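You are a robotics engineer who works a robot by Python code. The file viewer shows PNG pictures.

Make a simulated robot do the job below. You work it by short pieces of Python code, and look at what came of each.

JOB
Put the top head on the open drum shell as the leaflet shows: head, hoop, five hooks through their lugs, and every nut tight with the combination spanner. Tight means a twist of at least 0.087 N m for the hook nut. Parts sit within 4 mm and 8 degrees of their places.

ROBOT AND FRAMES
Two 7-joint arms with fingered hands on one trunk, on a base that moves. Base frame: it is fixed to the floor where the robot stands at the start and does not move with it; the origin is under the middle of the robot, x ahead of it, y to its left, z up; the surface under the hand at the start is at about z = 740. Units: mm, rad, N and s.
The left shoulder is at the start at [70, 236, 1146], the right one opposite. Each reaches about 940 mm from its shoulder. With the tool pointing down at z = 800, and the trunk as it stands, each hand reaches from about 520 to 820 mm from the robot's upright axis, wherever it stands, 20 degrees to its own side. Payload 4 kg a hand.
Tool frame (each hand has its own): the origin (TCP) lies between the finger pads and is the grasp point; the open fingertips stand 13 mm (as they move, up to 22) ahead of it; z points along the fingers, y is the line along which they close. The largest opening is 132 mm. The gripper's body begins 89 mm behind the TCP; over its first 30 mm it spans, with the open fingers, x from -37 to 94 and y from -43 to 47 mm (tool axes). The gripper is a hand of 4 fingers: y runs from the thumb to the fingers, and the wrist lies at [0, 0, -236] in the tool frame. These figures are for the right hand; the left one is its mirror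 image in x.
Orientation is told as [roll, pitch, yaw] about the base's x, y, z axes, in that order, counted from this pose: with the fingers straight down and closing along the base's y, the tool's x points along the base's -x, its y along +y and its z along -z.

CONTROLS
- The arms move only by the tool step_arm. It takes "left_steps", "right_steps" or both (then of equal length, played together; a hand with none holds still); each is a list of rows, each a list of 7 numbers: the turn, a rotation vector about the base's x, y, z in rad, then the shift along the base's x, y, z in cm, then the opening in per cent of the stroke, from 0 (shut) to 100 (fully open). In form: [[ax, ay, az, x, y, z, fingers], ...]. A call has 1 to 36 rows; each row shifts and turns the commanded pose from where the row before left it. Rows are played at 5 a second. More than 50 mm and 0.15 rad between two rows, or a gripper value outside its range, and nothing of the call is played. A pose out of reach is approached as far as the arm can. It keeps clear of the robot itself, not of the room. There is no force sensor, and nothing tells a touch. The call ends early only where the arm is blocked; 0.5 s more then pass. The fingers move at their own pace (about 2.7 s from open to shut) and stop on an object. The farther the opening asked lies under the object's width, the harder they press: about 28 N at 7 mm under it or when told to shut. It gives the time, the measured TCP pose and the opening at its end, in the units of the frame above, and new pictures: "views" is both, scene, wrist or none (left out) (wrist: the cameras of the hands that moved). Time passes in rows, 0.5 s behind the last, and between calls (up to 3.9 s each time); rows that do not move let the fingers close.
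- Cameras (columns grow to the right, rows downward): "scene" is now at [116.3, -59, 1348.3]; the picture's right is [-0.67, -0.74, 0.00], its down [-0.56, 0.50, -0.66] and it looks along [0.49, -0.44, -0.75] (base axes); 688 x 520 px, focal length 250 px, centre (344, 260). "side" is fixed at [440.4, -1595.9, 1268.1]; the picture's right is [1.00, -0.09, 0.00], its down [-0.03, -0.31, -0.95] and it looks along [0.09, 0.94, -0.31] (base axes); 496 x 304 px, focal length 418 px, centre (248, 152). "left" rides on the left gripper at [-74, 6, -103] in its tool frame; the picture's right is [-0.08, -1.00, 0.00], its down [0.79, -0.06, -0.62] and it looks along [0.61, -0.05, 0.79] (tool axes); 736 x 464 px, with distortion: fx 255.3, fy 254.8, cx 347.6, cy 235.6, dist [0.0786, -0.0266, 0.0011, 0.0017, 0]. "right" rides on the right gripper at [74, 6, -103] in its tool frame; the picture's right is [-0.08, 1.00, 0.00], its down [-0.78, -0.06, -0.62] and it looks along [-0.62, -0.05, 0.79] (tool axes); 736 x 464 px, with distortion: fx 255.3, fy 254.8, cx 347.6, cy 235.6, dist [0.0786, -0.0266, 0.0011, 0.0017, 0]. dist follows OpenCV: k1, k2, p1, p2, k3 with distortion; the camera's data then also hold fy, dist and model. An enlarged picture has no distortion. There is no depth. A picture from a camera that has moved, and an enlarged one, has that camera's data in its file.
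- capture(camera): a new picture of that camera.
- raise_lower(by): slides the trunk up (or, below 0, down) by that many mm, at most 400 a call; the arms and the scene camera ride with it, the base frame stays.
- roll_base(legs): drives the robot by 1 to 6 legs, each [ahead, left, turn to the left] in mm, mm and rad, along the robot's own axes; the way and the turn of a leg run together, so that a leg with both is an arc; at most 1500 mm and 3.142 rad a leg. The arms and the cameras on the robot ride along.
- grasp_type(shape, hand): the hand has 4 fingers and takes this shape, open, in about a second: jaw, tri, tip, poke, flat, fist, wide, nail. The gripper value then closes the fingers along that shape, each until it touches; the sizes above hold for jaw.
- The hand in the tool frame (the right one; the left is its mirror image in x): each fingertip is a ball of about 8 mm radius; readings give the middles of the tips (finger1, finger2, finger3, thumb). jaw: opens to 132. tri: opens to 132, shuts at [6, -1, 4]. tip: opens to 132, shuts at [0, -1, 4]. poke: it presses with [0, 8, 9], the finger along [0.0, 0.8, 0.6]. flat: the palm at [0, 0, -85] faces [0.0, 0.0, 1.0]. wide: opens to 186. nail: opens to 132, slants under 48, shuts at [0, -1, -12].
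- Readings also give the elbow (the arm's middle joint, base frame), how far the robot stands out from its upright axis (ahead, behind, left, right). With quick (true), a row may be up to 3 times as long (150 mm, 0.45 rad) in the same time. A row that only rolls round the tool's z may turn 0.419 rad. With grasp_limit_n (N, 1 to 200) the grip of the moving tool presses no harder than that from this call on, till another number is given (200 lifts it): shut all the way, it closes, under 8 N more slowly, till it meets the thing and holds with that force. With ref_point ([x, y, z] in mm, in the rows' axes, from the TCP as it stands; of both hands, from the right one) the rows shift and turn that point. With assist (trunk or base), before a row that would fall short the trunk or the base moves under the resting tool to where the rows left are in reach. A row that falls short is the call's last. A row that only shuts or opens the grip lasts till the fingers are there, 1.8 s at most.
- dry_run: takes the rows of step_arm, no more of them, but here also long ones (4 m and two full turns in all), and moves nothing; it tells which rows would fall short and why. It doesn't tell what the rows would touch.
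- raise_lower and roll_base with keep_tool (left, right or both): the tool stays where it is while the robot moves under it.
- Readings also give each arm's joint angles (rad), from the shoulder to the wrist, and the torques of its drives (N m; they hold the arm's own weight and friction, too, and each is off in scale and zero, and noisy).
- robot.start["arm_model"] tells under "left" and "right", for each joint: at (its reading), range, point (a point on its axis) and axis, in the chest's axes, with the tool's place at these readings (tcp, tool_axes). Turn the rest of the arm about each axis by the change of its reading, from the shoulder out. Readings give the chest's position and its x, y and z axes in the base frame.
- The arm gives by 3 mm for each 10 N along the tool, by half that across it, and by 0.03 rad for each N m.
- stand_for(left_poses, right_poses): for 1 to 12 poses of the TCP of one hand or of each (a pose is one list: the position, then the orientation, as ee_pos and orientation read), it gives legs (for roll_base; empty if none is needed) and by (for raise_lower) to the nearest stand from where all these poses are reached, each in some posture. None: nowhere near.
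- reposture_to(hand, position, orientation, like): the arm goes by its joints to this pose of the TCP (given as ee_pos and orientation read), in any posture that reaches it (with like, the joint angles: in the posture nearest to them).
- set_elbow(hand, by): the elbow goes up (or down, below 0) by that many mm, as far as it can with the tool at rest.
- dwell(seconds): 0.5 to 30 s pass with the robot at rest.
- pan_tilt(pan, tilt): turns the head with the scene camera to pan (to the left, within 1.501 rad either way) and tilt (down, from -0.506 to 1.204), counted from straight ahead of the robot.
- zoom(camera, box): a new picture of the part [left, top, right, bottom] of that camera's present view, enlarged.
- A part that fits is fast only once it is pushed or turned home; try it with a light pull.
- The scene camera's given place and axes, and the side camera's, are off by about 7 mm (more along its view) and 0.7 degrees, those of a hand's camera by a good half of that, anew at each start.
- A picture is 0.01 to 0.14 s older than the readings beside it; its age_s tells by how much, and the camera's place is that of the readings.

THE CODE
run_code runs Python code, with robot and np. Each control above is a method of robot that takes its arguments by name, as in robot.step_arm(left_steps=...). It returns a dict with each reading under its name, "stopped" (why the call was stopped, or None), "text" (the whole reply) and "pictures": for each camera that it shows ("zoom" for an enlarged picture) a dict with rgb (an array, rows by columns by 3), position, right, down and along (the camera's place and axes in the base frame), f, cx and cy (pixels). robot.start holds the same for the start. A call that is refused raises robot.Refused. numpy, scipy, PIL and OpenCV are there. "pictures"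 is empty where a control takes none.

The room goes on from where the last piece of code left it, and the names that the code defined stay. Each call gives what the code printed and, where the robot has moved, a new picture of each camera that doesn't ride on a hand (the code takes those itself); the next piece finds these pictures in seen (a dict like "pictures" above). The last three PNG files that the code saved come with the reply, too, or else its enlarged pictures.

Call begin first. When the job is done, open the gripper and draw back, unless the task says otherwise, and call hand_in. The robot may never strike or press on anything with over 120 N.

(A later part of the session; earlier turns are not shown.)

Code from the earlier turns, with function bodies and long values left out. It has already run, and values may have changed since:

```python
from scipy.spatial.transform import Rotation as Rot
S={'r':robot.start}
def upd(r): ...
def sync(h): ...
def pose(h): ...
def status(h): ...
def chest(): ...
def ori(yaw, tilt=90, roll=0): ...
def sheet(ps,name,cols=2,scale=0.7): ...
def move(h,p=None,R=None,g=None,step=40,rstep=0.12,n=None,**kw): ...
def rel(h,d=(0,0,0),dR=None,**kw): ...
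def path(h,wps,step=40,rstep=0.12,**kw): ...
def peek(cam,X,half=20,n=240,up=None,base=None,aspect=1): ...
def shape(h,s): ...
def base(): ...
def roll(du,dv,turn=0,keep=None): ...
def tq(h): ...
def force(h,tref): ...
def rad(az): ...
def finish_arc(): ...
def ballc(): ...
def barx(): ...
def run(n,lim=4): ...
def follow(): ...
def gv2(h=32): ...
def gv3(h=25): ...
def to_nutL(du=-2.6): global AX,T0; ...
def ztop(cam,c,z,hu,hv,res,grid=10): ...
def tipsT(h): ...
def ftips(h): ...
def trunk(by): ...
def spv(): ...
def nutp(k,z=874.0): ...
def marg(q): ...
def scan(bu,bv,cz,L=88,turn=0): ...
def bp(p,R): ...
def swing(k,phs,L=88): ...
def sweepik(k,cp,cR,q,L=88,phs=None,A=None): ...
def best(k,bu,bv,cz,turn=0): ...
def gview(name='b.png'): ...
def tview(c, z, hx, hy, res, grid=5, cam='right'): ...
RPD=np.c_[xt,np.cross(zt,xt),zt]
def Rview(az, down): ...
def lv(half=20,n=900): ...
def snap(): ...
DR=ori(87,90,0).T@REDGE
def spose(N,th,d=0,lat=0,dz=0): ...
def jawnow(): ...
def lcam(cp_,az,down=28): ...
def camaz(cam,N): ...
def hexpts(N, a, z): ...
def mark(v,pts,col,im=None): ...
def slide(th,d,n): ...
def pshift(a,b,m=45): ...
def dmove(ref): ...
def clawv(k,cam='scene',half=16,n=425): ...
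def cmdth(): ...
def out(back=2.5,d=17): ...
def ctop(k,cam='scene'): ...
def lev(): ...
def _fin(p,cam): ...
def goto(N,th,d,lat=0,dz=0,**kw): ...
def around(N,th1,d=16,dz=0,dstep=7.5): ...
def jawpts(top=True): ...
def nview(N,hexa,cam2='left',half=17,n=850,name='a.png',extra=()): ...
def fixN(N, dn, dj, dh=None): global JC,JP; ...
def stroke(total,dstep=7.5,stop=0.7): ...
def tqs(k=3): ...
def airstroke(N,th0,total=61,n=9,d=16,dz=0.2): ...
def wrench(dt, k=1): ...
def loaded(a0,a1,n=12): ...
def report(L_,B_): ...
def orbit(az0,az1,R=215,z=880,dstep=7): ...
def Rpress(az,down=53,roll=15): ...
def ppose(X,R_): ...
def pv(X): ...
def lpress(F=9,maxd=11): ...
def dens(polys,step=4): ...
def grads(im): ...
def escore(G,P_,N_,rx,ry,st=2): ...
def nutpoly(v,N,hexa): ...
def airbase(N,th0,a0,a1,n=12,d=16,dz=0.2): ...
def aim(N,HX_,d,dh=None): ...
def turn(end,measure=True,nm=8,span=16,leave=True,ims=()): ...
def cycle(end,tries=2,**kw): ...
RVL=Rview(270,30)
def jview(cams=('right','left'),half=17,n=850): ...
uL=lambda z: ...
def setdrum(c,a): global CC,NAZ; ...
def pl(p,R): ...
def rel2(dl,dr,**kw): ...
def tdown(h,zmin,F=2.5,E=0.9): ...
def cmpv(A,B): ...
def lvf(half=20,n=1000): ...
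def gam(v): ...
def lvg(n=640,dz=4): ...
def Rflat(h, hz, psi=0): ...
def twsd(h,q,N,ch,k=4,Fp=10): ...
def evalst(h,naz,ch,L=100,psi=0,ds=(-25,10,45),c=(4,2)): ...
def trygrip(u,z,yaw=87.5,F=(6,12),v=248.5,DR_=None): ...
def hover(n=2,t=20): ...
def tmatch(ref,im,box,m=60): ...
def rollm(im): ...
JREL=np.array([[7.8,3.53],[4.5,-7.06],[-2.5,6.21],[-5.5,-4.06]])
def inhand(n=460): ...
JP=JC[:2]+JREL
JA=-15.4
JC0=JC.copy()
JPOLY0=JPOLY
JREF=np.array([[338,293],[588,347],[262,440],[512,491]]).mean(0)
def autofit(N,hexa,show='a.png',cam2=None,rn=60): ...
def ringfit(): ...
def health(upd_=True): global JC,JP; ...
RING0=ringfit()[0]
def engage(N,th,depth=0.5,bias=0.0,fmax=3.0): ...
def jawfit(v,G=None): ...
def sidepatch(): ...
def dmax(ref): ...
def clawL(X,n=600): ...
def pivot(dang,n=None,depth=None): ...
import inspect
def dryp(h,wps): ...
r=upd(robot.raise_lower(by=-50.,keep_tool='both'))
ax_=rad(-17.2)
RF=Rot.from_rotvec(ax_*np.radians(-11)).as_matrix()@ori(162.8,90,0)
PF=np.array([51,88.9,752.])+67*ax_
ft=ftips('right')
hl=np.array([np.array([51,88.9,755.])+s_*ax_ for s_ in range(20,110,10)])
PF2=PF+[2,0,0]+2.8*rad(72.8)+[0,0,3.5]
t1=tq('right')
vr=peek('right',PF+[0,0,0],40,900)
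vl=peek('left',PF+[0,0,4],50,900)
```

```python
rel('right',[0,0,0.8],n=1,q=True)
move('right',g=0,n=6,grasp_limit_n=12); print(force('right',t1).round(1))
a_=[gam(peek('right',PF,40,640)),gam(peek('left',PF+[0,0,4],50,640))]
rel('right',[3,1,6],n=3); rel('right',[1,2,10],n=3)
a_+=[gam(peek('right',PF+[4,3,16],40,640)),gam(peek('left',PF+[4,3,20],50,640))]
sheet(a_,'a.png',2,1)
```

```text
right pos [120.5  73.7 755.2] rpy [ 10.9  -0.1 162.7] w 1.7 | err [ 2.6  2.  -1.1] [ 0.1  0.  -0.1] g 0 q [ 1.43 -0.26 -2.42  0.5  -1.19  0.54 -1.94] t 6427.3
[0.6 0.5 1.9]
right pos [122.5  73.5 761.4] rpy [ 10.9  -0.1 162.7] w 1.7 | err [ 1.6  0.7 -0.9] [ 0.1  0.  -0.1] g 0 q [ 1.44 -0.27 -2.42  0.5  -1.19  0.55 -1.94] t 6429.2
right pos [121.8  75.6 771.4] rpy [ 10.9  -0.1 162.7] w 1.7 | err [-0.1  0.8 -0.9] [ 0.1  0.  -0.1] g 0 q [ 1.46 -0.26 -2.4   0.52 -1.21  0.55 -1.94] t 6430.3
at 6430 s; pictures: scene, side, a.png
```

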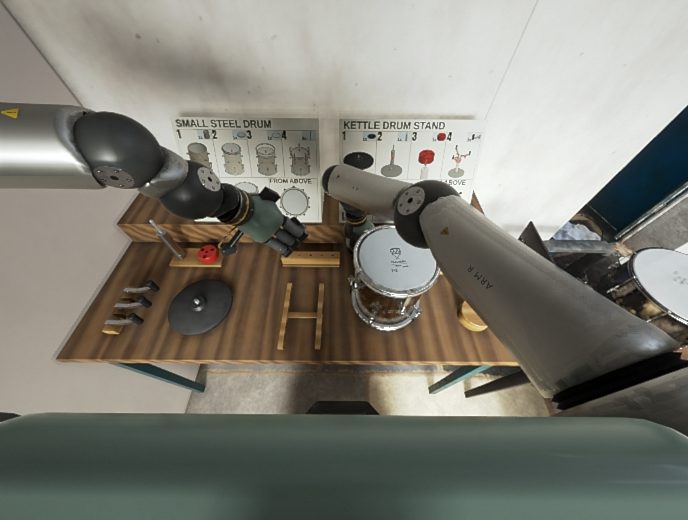

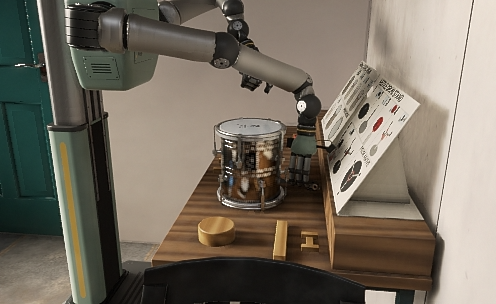

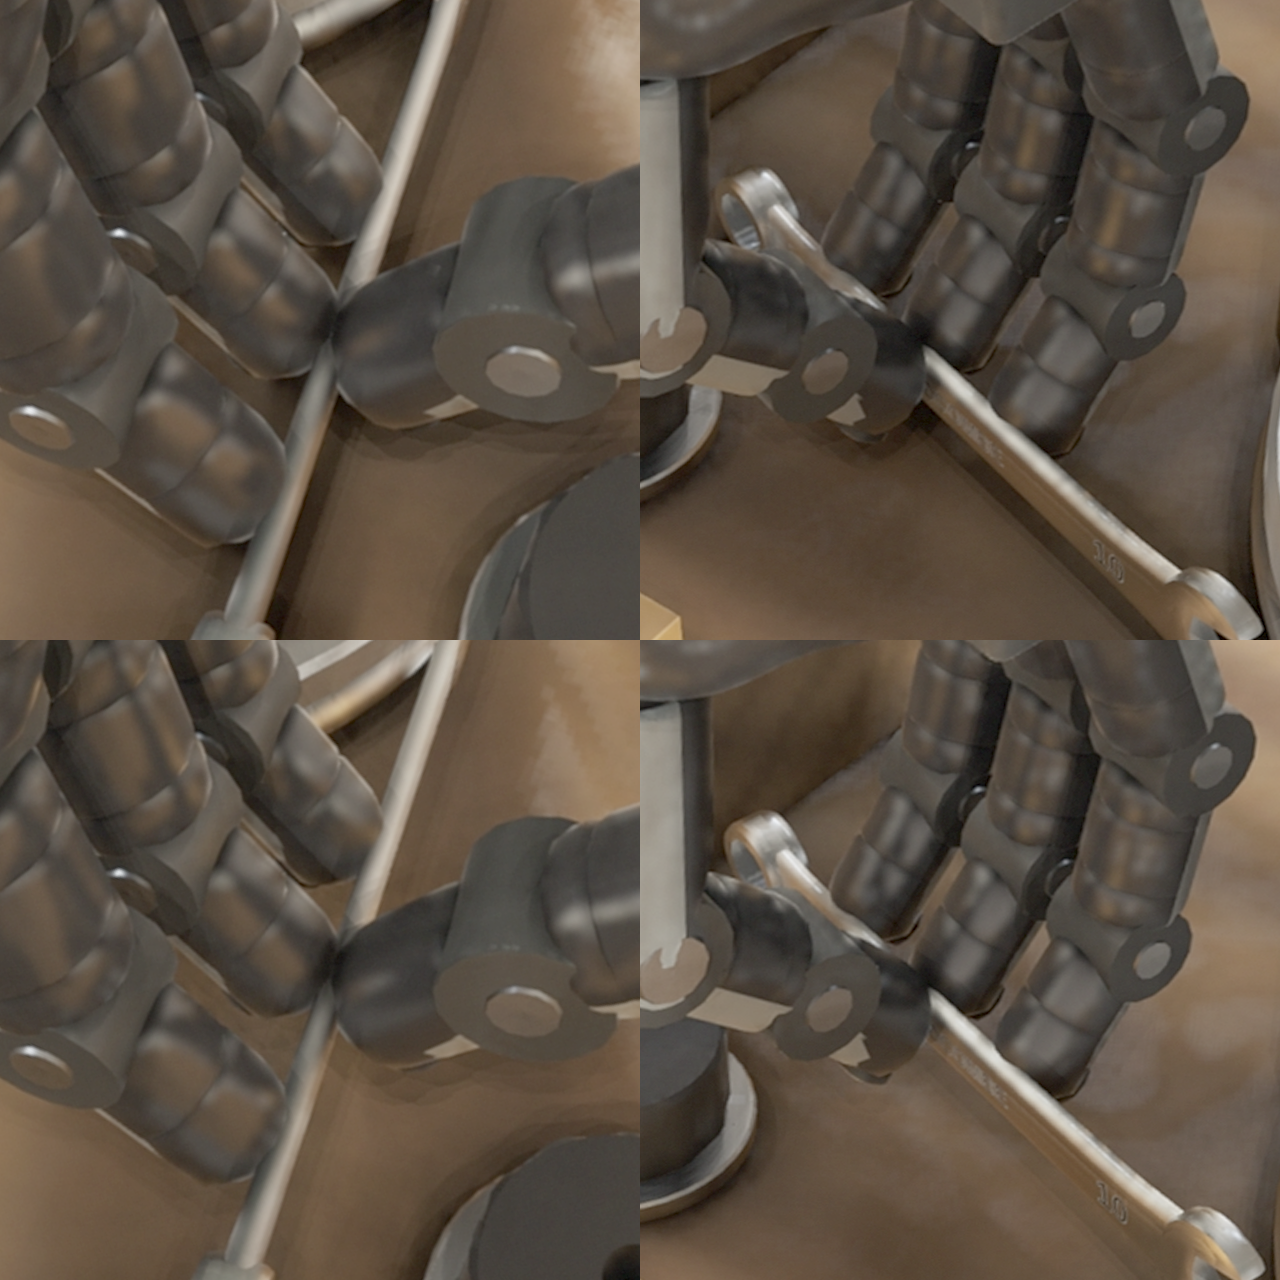

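```python
rel('right',[2,10,25],n=4,q=True); rel('right',[2,22,35],n=4,q=True); rel('right',[0,25,45],n=4)
move('left',[-20,380,1000],Rpress(-60))
print(base(),chest()[0]); print(S['r']['right_grip_width'])
print(dryp('left',[([-143,420,900],RVL),([-143,380,797],RVL)]))
print(JC0,JA,JREL if np.size(JREL)<20 else np.shape(JREL),JP,RING0,DR.round(3))
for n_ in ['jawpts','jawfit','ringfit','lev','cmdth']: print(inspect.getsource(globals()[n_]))
print({k:np.shape(globals()[k]) for k in ['JPOLY','JL','JR_','JREF4','JREL']})
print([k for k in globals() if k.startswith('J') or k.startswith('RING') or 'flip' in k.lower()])
```

```text
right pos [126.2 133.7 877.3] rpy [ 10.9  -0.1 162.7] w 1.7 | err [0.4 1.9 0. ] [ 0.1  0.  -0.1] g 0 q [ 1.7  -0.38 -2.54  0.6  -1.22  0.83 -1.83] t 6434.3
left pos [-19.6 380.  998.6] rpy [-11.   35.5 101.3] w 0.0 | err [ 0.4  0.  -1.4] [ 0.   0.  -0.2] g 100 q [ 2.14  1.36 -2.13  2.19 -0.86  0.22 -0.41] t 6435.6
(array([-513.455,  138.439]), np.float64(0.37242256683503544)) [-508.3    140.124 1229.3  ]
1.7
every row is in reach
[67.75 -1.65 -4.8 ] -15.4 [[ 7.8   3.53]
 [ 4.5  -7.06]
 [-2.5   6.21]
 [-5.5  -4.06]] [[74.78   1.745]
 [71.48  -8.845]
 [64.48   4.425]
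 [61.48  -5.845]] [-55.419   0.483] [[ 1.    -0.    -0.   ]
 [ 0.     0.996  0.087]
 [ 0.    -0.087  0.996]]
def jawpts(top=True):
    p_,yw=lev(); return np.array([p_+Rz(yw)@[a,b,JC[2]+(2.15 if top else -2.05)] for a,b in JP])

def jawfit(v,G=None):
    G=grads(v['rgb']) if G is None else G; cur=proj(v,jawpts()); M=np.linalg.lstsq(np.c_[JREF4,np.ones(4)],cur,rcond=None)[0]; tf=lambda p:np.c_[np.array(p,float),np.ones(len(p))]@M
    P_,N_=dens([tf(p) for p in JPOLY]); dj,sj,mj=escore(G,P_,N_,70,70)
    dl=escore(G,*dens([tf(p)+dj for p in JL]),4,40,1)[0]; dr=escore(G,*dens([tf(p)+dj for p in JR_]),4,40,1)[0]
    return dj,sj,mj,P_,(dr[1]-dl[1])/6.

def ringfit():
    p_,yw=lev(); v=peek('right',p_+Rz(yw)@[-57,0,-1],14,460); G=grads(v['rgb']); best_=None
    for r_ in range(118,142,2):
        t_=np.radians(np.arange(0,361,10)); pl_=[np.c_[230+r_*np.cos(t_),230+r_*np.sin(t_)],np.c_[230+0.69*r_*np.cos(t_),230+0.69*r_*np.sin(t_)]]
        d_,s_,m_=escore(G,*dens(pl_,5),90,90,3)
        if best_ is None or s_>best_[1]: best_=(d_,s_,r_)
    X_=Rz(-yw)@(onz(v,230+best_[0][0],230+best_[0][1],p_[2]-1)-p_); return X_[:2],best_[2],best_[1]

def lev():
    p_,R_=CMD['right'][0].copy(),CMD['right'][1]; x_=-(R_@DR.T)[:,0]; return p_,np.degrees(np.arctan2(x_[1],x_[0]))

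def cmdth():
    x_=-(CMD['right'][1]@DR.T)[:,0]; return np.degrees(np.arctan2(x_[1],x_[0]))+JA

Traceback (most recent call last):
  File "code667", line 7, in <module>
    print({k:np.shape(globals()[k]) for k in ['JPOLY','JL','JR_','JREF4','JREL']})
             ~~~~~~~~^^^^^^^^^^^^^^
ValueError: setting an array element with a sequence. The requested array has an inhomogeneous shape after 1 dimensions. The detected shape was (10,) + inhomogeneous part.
at 6436 s; pictures: scene, side
```

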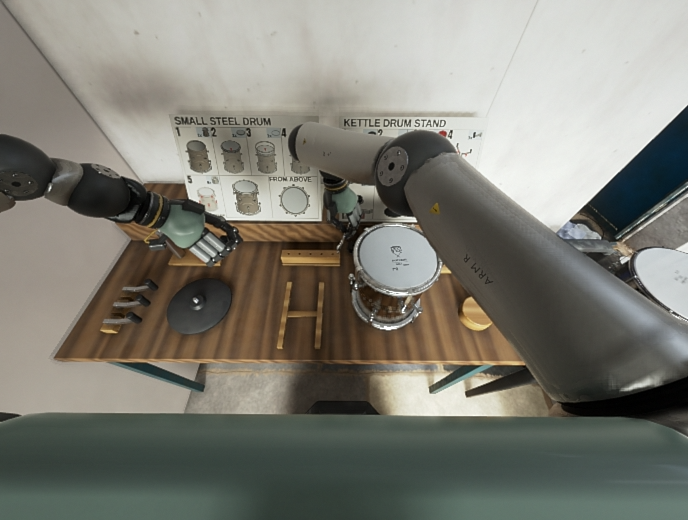

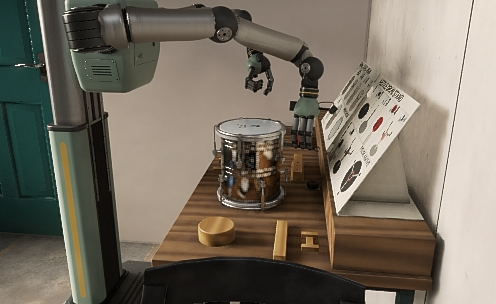

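```python
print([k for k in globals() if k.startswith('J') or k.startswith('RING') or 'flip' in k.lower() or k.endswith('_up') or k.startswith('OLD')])
for k in ['JPOLY','JL','JR_','JREF4']: print(k,globals()[k])
print(dryp('right',[([100,230,900],ori(130,90,0)),([-60,260,880],ori(90,90,0)),([-135,248,800],RPD),([-135,248,765],RPD)]))
print(dryp('right',[([100,230,900],ori(130,90,0)),([-60,260,880],ori(90,90,0)),([-143,248,763],ori(88,90,0)@DR)]))
```

```text
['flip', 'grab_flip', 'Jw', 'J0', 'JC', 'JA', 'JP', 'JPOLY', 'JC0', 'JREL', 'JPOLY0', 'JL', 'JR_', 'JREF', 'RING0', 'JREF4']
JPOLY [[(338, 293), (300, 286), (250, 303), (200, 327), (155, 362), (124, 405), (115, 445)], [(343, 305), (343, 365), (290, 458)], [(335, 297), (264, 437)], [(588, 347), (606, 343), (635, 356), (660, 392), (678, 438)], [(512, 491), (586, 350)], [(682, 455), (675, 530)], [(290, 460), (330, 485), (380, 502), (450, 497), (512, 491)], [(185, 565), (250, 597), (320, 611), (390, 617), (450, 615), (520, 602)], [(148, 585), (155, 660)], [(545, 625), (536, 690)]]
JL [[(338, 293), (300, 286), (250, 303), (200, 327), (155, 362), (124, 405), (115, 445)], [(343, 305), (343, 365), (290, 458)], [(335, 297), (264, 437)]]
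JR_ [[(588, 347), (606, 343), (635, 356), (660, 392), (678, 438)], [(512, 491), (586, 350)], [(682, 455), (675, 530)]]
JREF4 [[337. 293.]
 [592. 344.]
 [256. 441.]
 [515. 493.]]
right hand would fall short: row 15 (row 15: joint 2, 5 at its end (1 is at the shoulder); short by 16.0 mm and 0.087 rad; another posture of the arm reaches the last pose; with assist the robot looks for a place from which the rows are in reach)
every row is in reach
at 6436 s; pictures: scene, side
```

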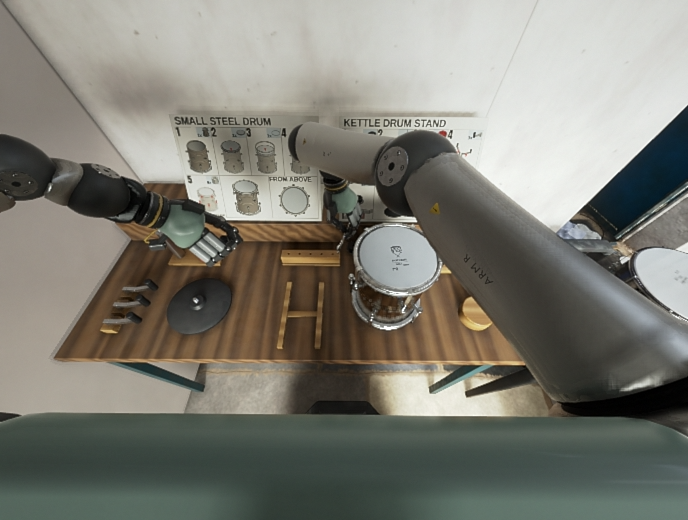

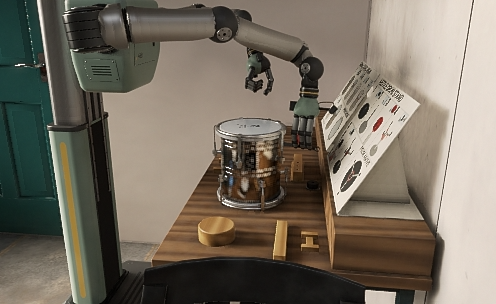

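```python
print(JPOLY0,JREF)
move('left',[-60,470,980],Rpress(-75))
path('right',[([100,200,900],ori(135,90,0),None,None),([0,250,890],ori(100,90,0),None,None),([-60,255,870],ori(90,90,0),None,None)])
roll(-40,130,keep='right')
print(dryp('right',[([-135,248,800],RPD),([-135,248,765],RPD)]))
print(dryp('right',[([-143,248,763],ori(88,90,0)@DR)]))
print(dryp('left',[([-143,420,900],RVL),([-143,380,797],RVL)]))
```

```text
[[(296, 468), (262, 473), (218, 511), (190, 556), (181, 600)], [(569, 432), (610, 434), (668, 455), (725, 497), (762, 545), (777, 595)], [(301, 478), (349, 628), (445, 646), (520, 648), (625, 591), (574, 445)], [(345, 745), (440, 762), (520, 765), (620, 748)], [(303, 765), (307, 820)], [(724, 770), (714, 820)]] [425.   392.75]
left pos [-59.8 470.1 979.7] rpy [-11.1  35.4  86.1] w 0.0 | err [ 0.2  0.1 -0.3] [ 0.1 -0.1 -0.3] g 100 q [ 2.14  1.52 -2.12  2.   -1.09  0.49 -0.97] t 6436.8
right pos [-58.9 255.9 867.5] rpy [ 0.1 -0.1 90.2] w 1.9 | err [ 1.1  0.9 -2.5] [0.1 0.1 0.2] g 0 q [ 1.7  -0.14 -1.89  1.48 -1.24  0.16  0.06] t 6440.5
base (array([-549.698,  271.721]), np.float64(0.37242256683503544))
left pos [-96.6 601.  979.5] rpy [-11.1  35.4  86.3] w 0.0 | err [0. 0. 0.] [0. 0. 0.] g 100 q [ 2.13  1.52 -2.13  2.   -1.08  0.48 -0.98] t 6444.0
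right pos [-58.6 255.7 867.1] rpy [ 0.1 -0.2 90. ] w 1.9 | err [0. 0. 0.] [0. 0. 0.] g 0 q [ 1.73  0.2  -1.93  1.68 -1.22  0.11 -0.09] t 6444.0
every row is in reach
every row is in reach
every row is in reach
at 6444 s; pictures: scene, side
```

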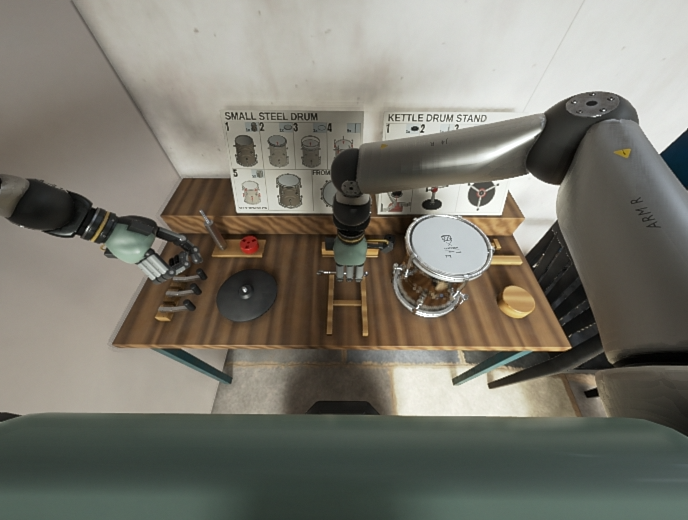

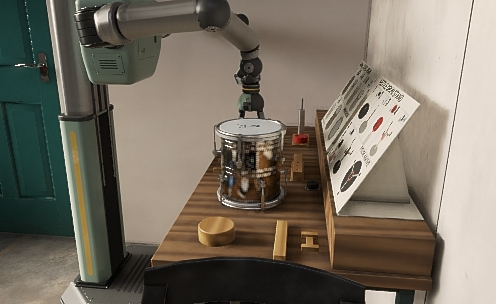

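```python
shape('left','jaw')
path('left',[([-143,430,900],RVL,100,None),([-143,400,830],RVL,100,None),([-143,392,797],RVL,100,None)])
path('right',[([-110,249,830],ori(90,90,0),None,None),([-136,249,790],RPD,None,None)])
print(ftips('right').round(1))
vt=ztop('scene',[-140,260],756,70,90,0.2)
sheet([gam(peek('left',[-138,250,772],40,800)),gam(peek('right',[-136,260,780],70,800))],'a.png',2,1); sheet([vt],'b.png',1,1)
```

```text
left pos [-144.4  389.8  794.4] rpy [-0.1 60.1 89.8] w 131.7 | err [-1.4 -2.2 -2.6] [-0.1 -0.  -0.1] g 100 q [ 1.29  1.07 -2.13  1.86 -0.14  0.48 -0.83] t 6447.8
right pos [-136.8  250.1  791.3] rpy [-38.2   0.   90.2] w 1.4 | err [-0.8  1.1  1.3] [ 0.  -0.2  0.2] g 0 q [ 1.62 -0.23 -2.33  2.1  -1.4  -0.8   0.93] t 6449.9
[[-138.8  227.3  783.4]
 [-138.7  249.6  783.6]
 [-138.9  273.2  783. ]
 [-128.4  250.   794.5]]
at 6450 s; pictures: scene, side, a.png, b.png
```

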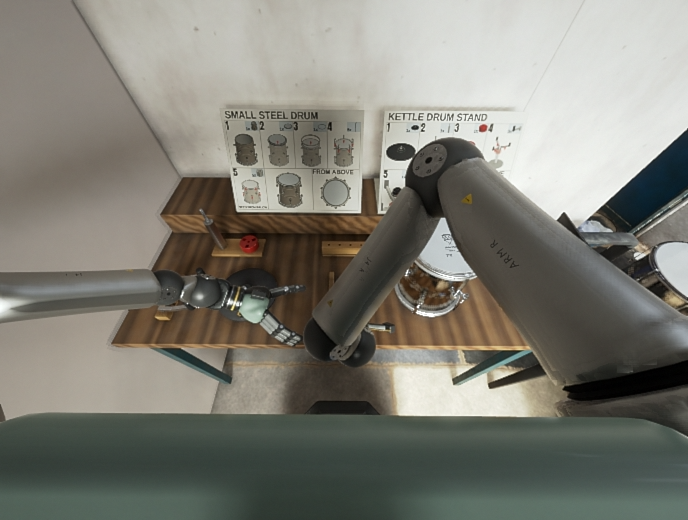

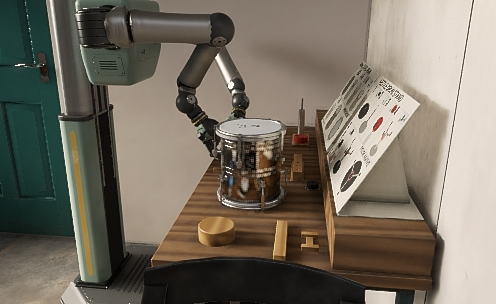

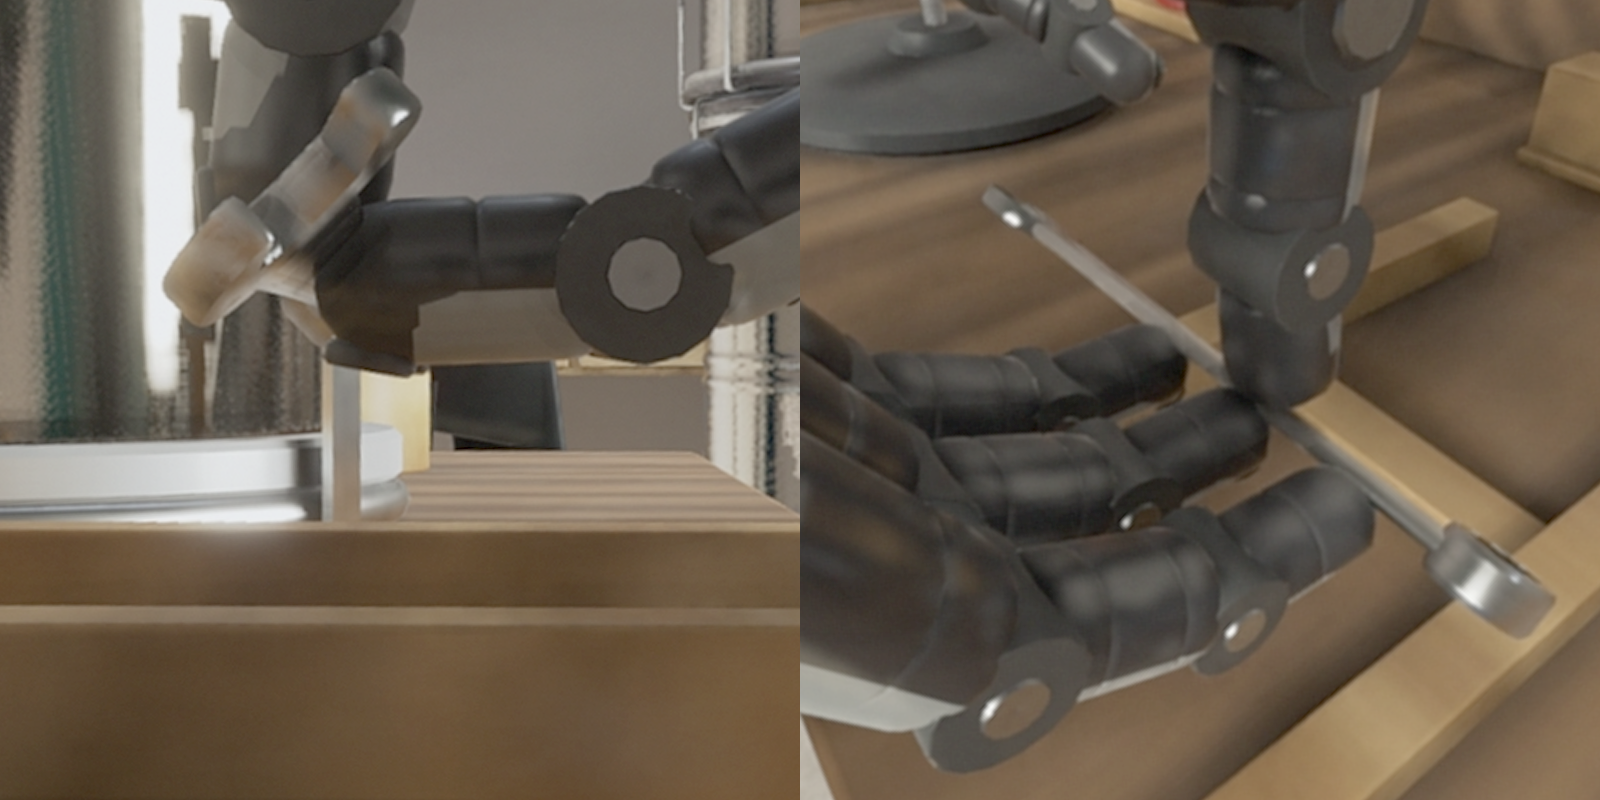

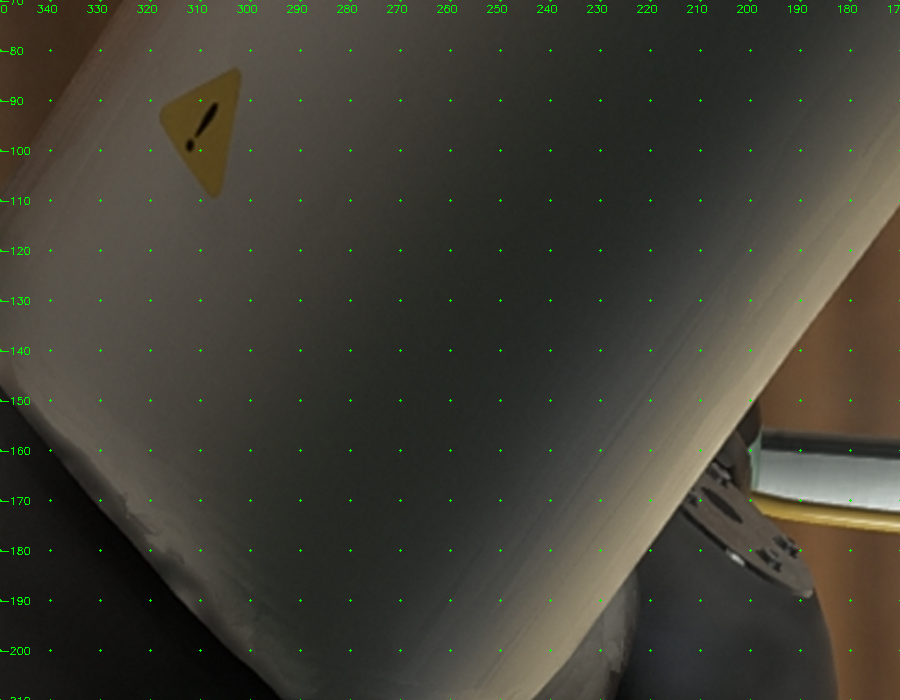

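```python
move('right',[-140,248,773],RPD,n=4); t1=tq('right')
for i in range(9):
    rel('right',[0,0,-1],n=1,q=True); f=force('right',t1); print(pose('right')[0].round(1),f.round(1))
    if f[2]>1.6: break
sheet([gam(peek('left',[-138,250,762],30,800)),gam(peek('right',[-138,255,760],65,800))],'a.png',2,1)
```

```text
right pos [-139.9  246.2  774.6] rpy [-38.2   0.1  90.1] w 1.4 | err [ 0.1 -1.8  1.6] [-0.1 -0.2  0.1] g 0 q [ 1.58 -0.24 -2.36  2.07 -1.39 -0.83  0.92] t 6450.9
[-139.8  249.3  773.4] [ 1.1  0.6 -1.7]
[-140.4  248.8  771.7] [-0.6  0.2  1. ]
[-141.2  248.2  771. ] [0.1 0.1 0.5]
[-141.1  249.4  770.4] [-0.5 -0.1  0.9]
[-139.2  248.9  768.9] [ 2.4  0.8 -2.6]
[-139.5  247.6  768.1] [ 1.1  0.8 -0.5]
[-140.2  247.9  767.5] [-0.5  0.5  2.9]
at 6455 s; pictures: scene, side, a.png
```

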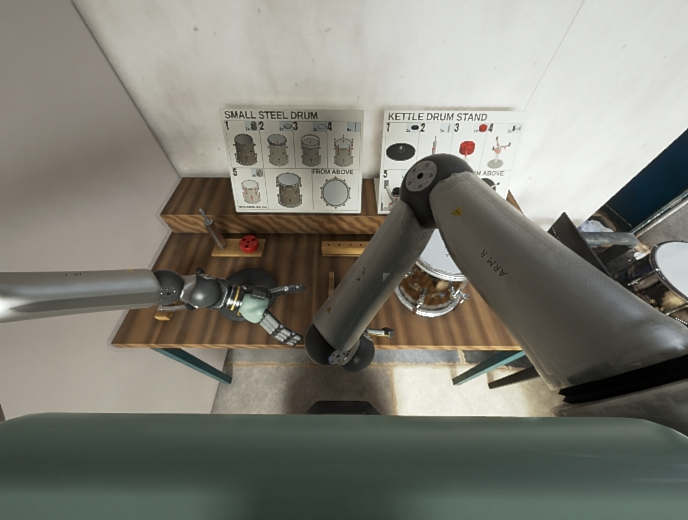

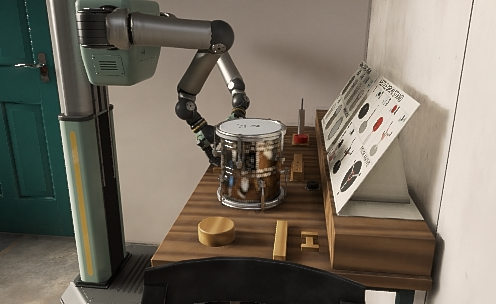

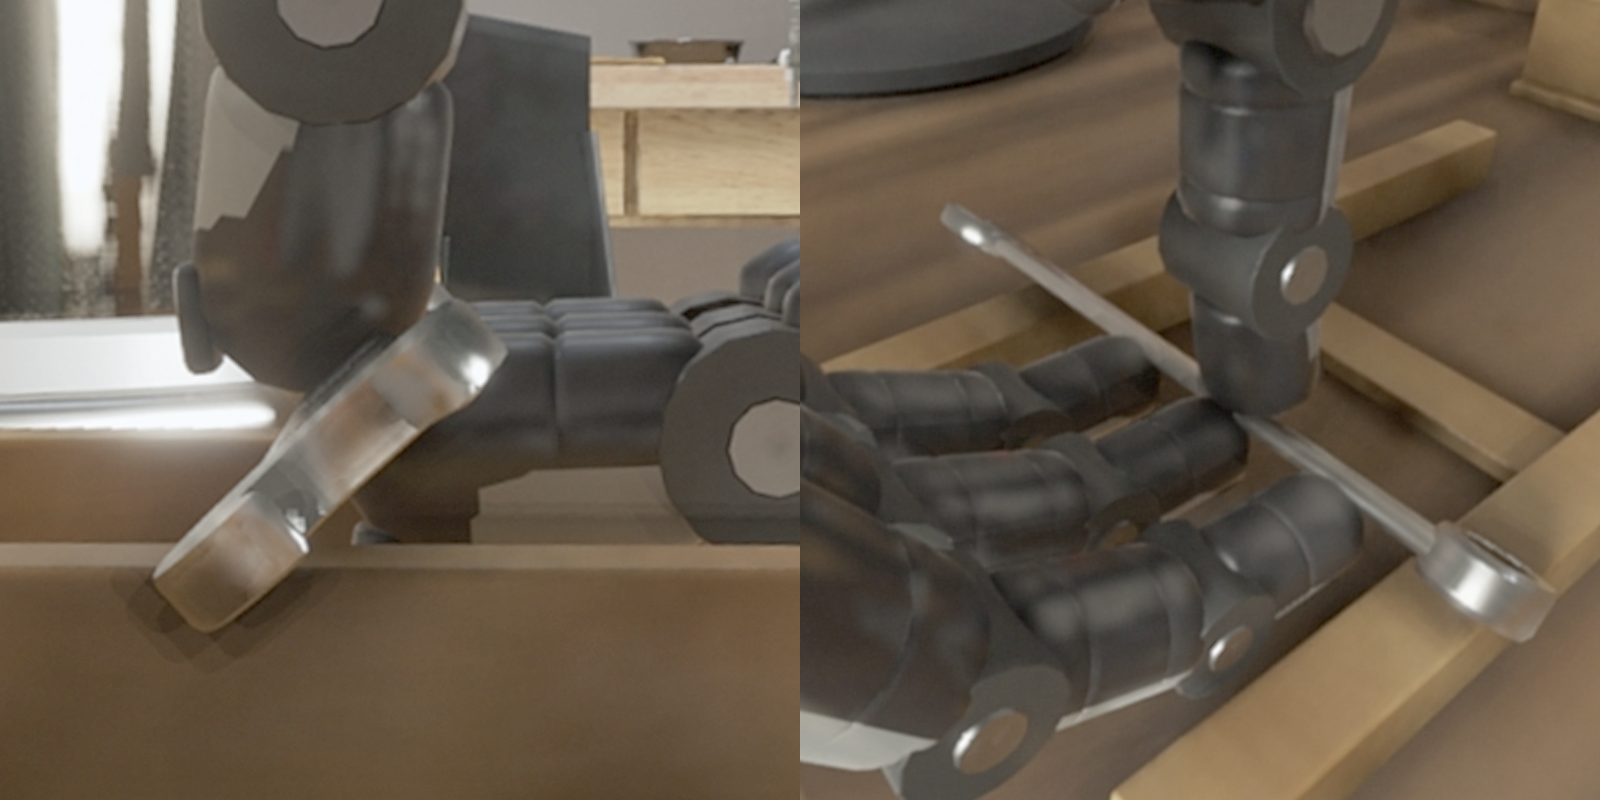

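```python
rel('right',[0,0,-1],n=1,q=True)
move('right',g=5,n=4,q=True); a_=[gam(peek('left',[-138,250,762],30,600))]
move('right',g=12,n=4,q=True); a_+=[gam(peek('left',[-138,250,762],30,600)),gam(peek('right',[-138,255,760],65,600))]
print(ftips('right').round(1))
sheet(a_,'a.png',3,1)
```

```text
[[-149.9  225.5  753.6]
 [-151.   248.6  752.8]
 [-149.4  271.5  752.3]
 [-125.3  247.9  775. ]]
at 6459 s; pictures: scene, side, a.png
```

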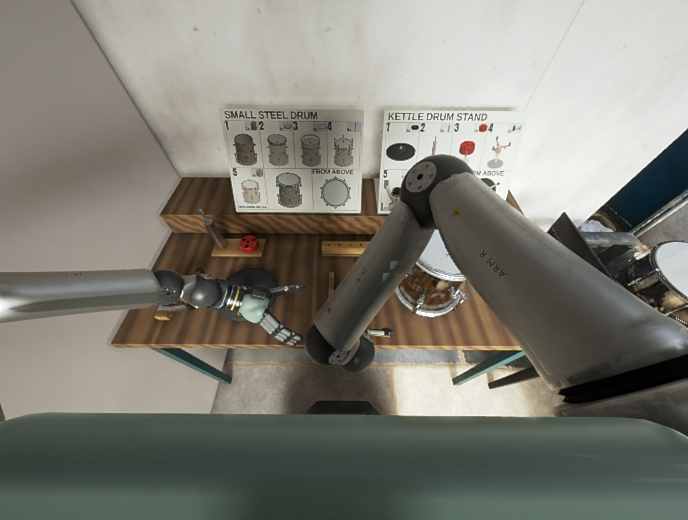

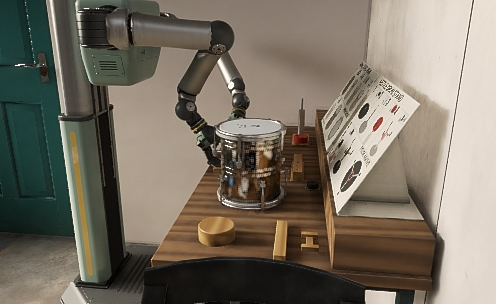

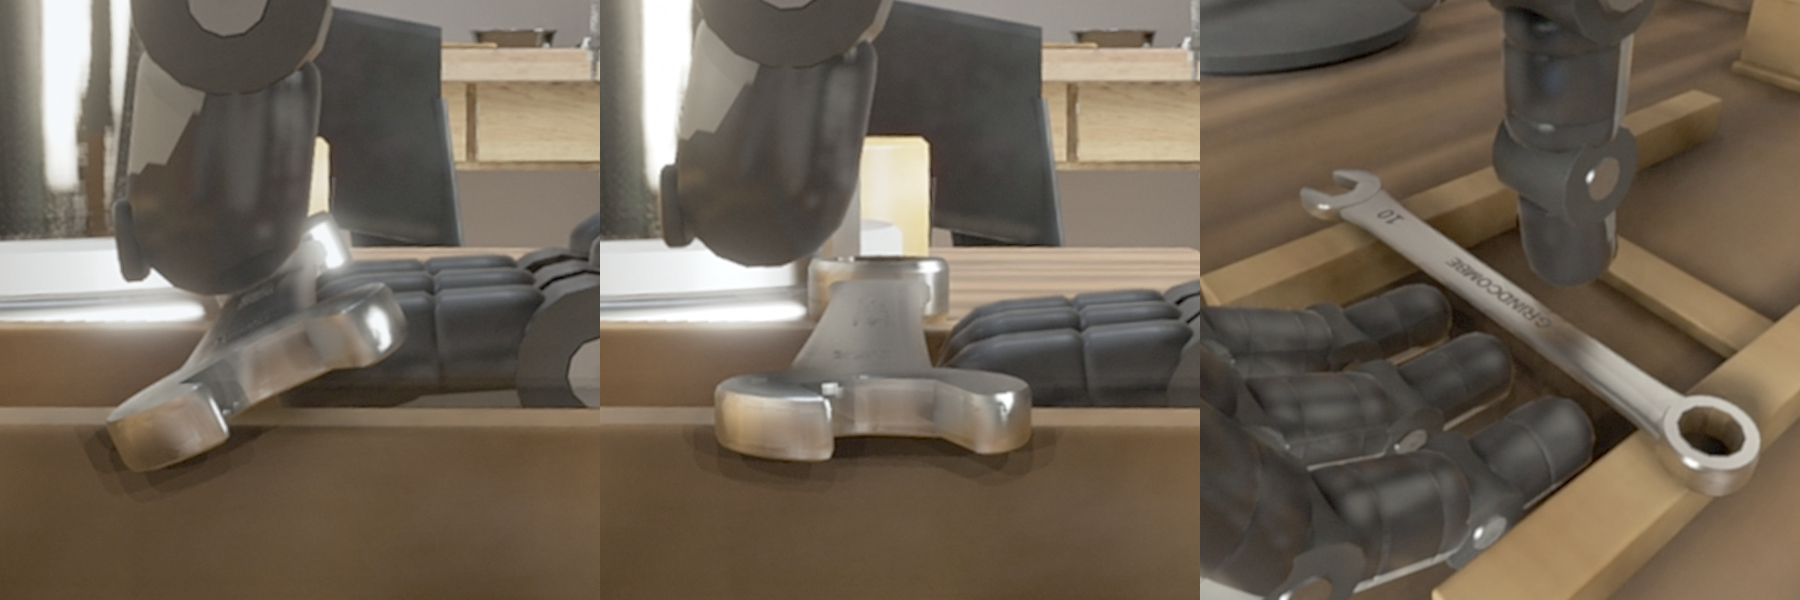

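```python
rel('right',[-10,0,1],n=3,q=True); rel('right',[-4,0,30],n=3,q=True)
move('right',[-138,250,815],ori(90,90,0)@DR,30)
vt=ztop('right',[-135,262],759,30,90,0.15)
sheet([vt],'a.png',1,1)
sheet([gam(peek('left',[-137,250,760],25,800))],'b.png',1,1)
```

```text
right pos [-139.1  252.3  815.3] rpy [ 5.  -0.  90.2] w 39.2 | err [-1.1  2.3  0.3] [-0.   0.   0.2] g 30 q [ 1.71  0.17 -2.09  1.85 -1.04  0.09  0.08] t 6462.5
at 6462 s; pictures: scene, side, a.png, b.png
```

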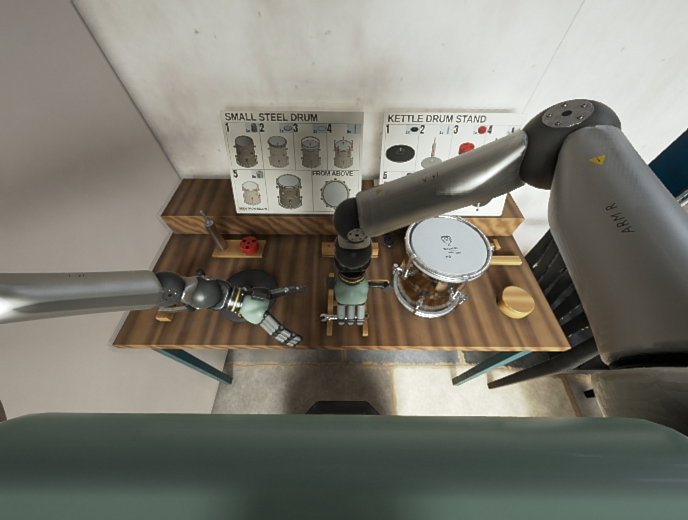

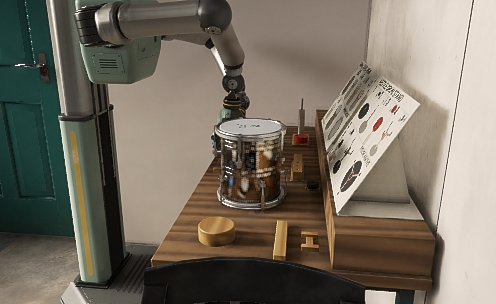

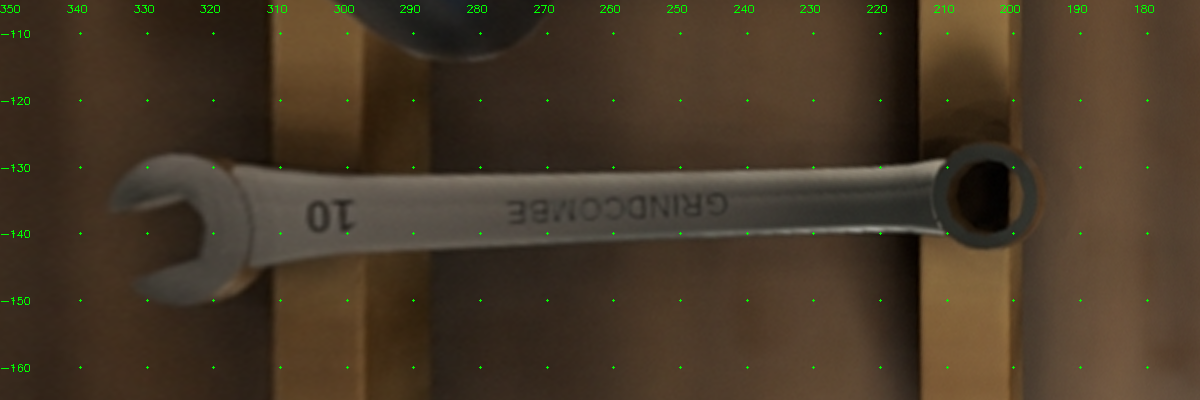

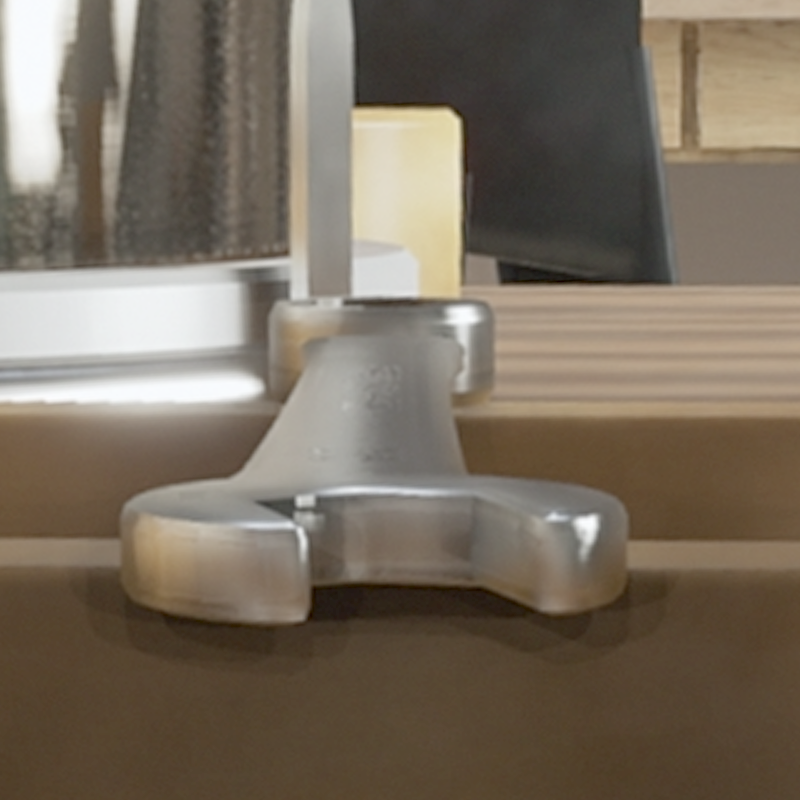

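```python
a_=trygrip(-136,764.0,91.5,F=(6,),v=258.5)
rel('right',[0,0,2.5],n=2,q=True); a_+=[lvg(640,2)]
move('right',[-141,247,766.5],ori(89.5)@DR,n=5,q=True); move('right',[-141,247,763.4],n=3,q=True); a_+=[lvg(640,0)]
move('right',g=12,n=4,q=True); a_+=[lvg(640,0)]
move('right',[-141,250,815],ori(90,90,0)@DR,30,n=5)
vt=ztop('right',[-140,255],759,30,90,0.15)
sheet(a_,'a.png',3,1); sheet([vt],'b.png',1,1)
```

```text
6 6.9 [760.8 762.6 762.2 761.2]
right pos [-142.9  250.3  815.8] rpy [ 4.8  0.  90.3] w 39.5 | err [-1.9  0.3  0.8] [ 0.  -0.2  0.3] g 30 q [ 1.73  0.16 -2.1   1.87 -1.03  0.09  0.1 ] t 6473.7
at 6474 s; pictures: scene, side, a.png, b.png
```

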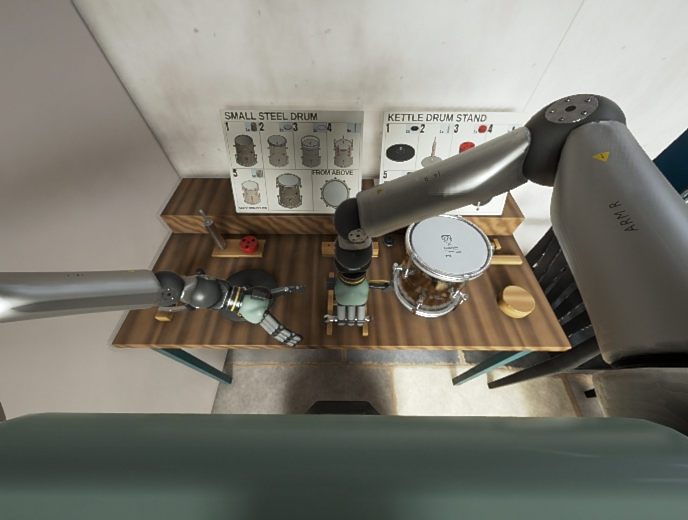

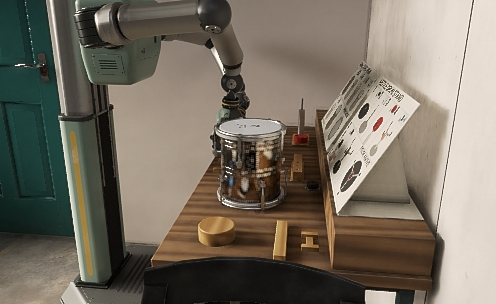

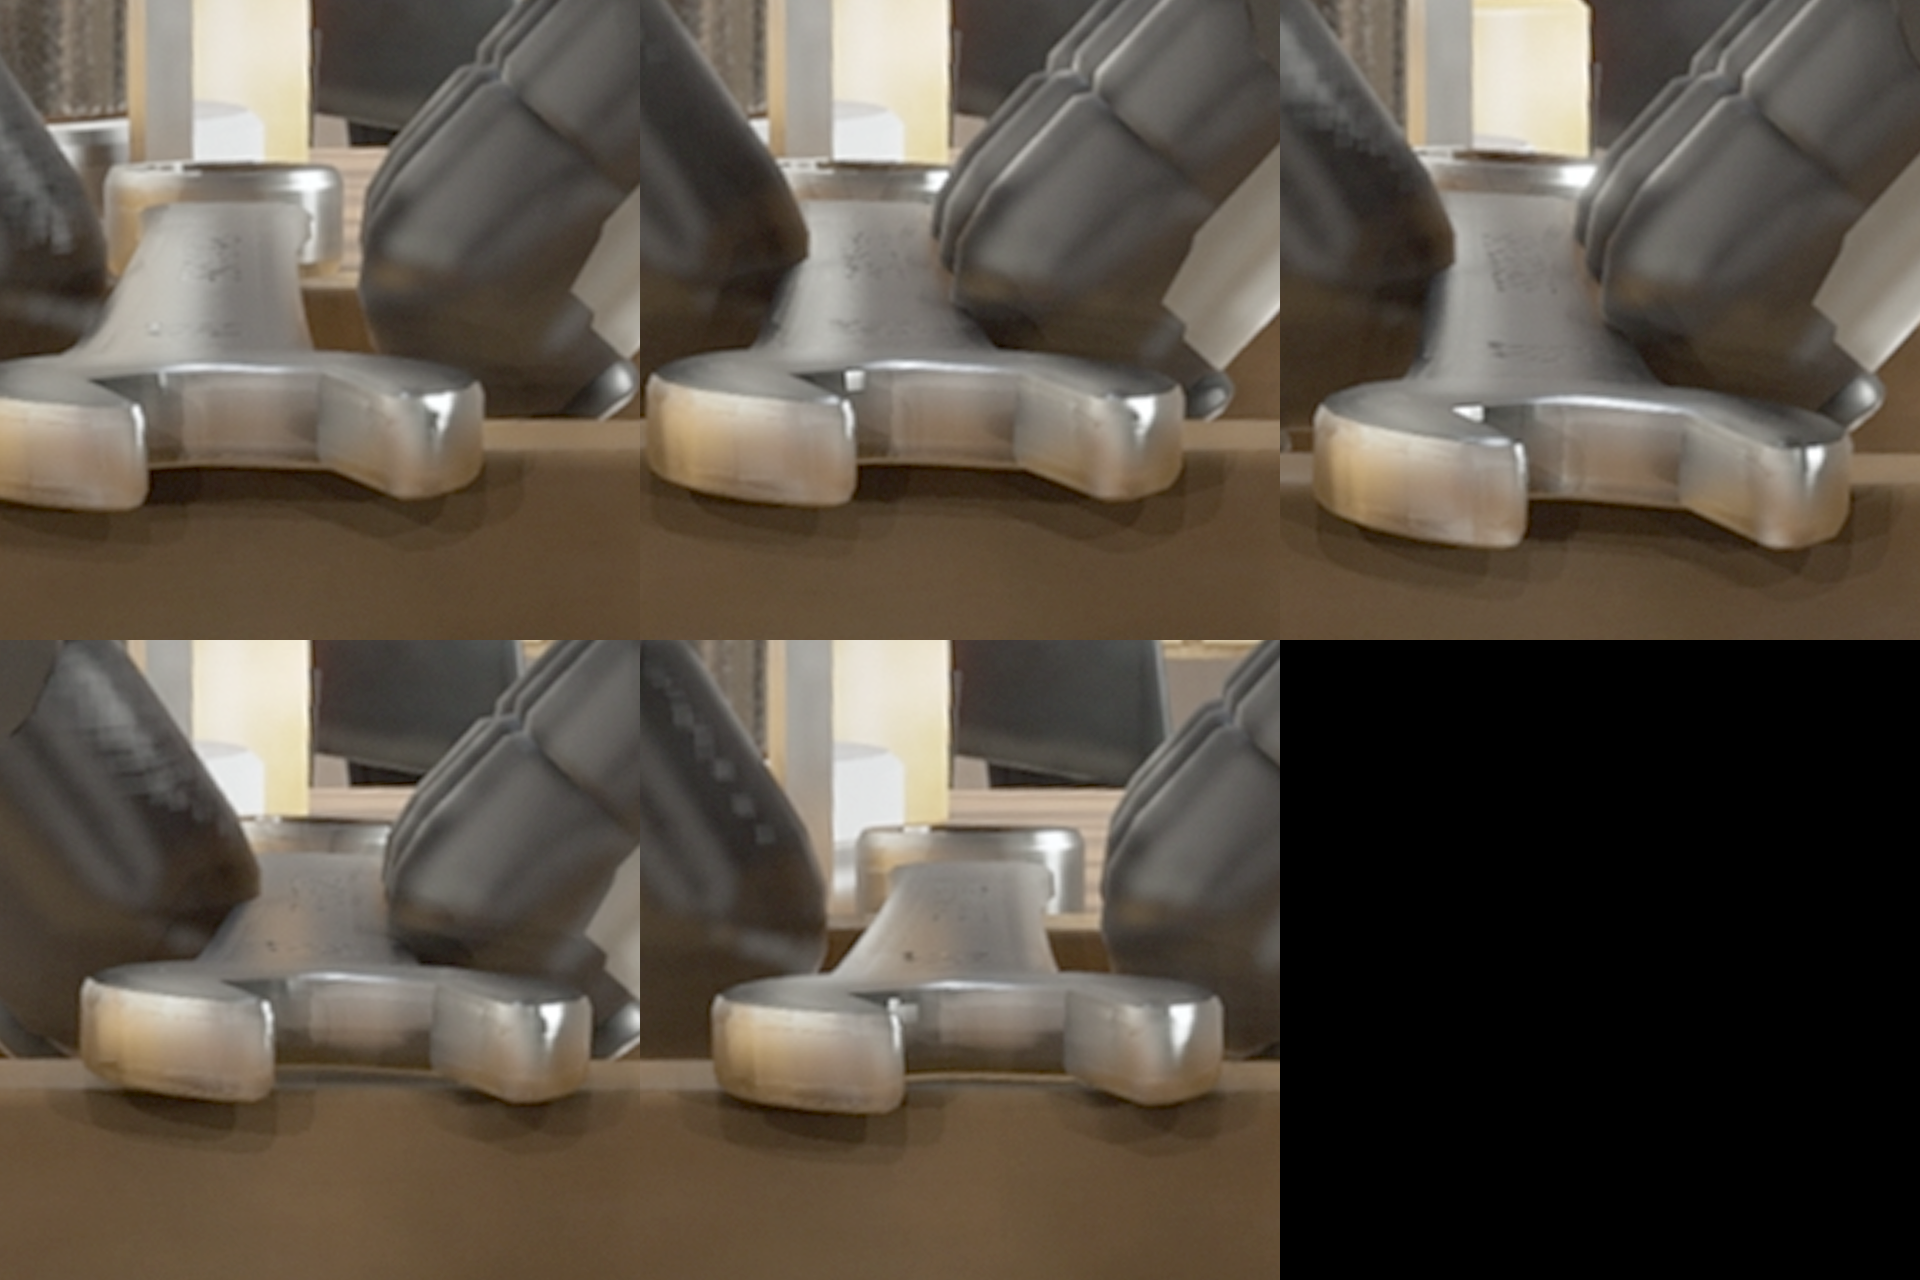

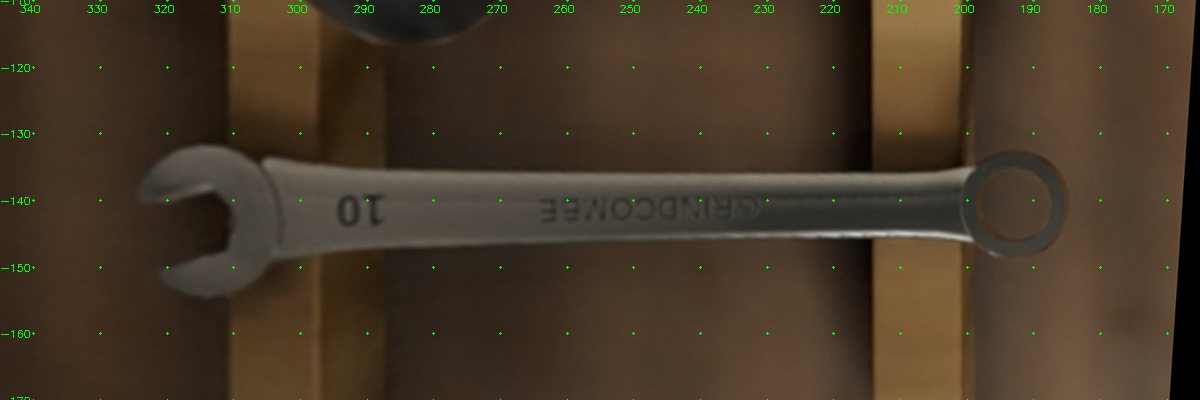

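```python
a_=trygrip(-141.5,763.2,89.5,F=(6,12),v=248.5); status('right')
a_+=hover(2,15)
sheet(a_,'a.png',3,1)
```

```text
6 6.3 [760.1 759.9 758.6 758.7]
12 7.2 [759.9 759.9 759.7 760.3]
right pos [-142.3  249.   764.2] rpy [ 5.  -0.1 89.7] w 7.2 | err [-0.8  0.5  1. ] [0.1 0.  0.2] g 0 q [ 1.64  0.13 -2.17  1.79 -0.97  0.04  0.06] t 6479.7
7.1 7.2
at 6511 s; pictures: scene, side, a.png
```

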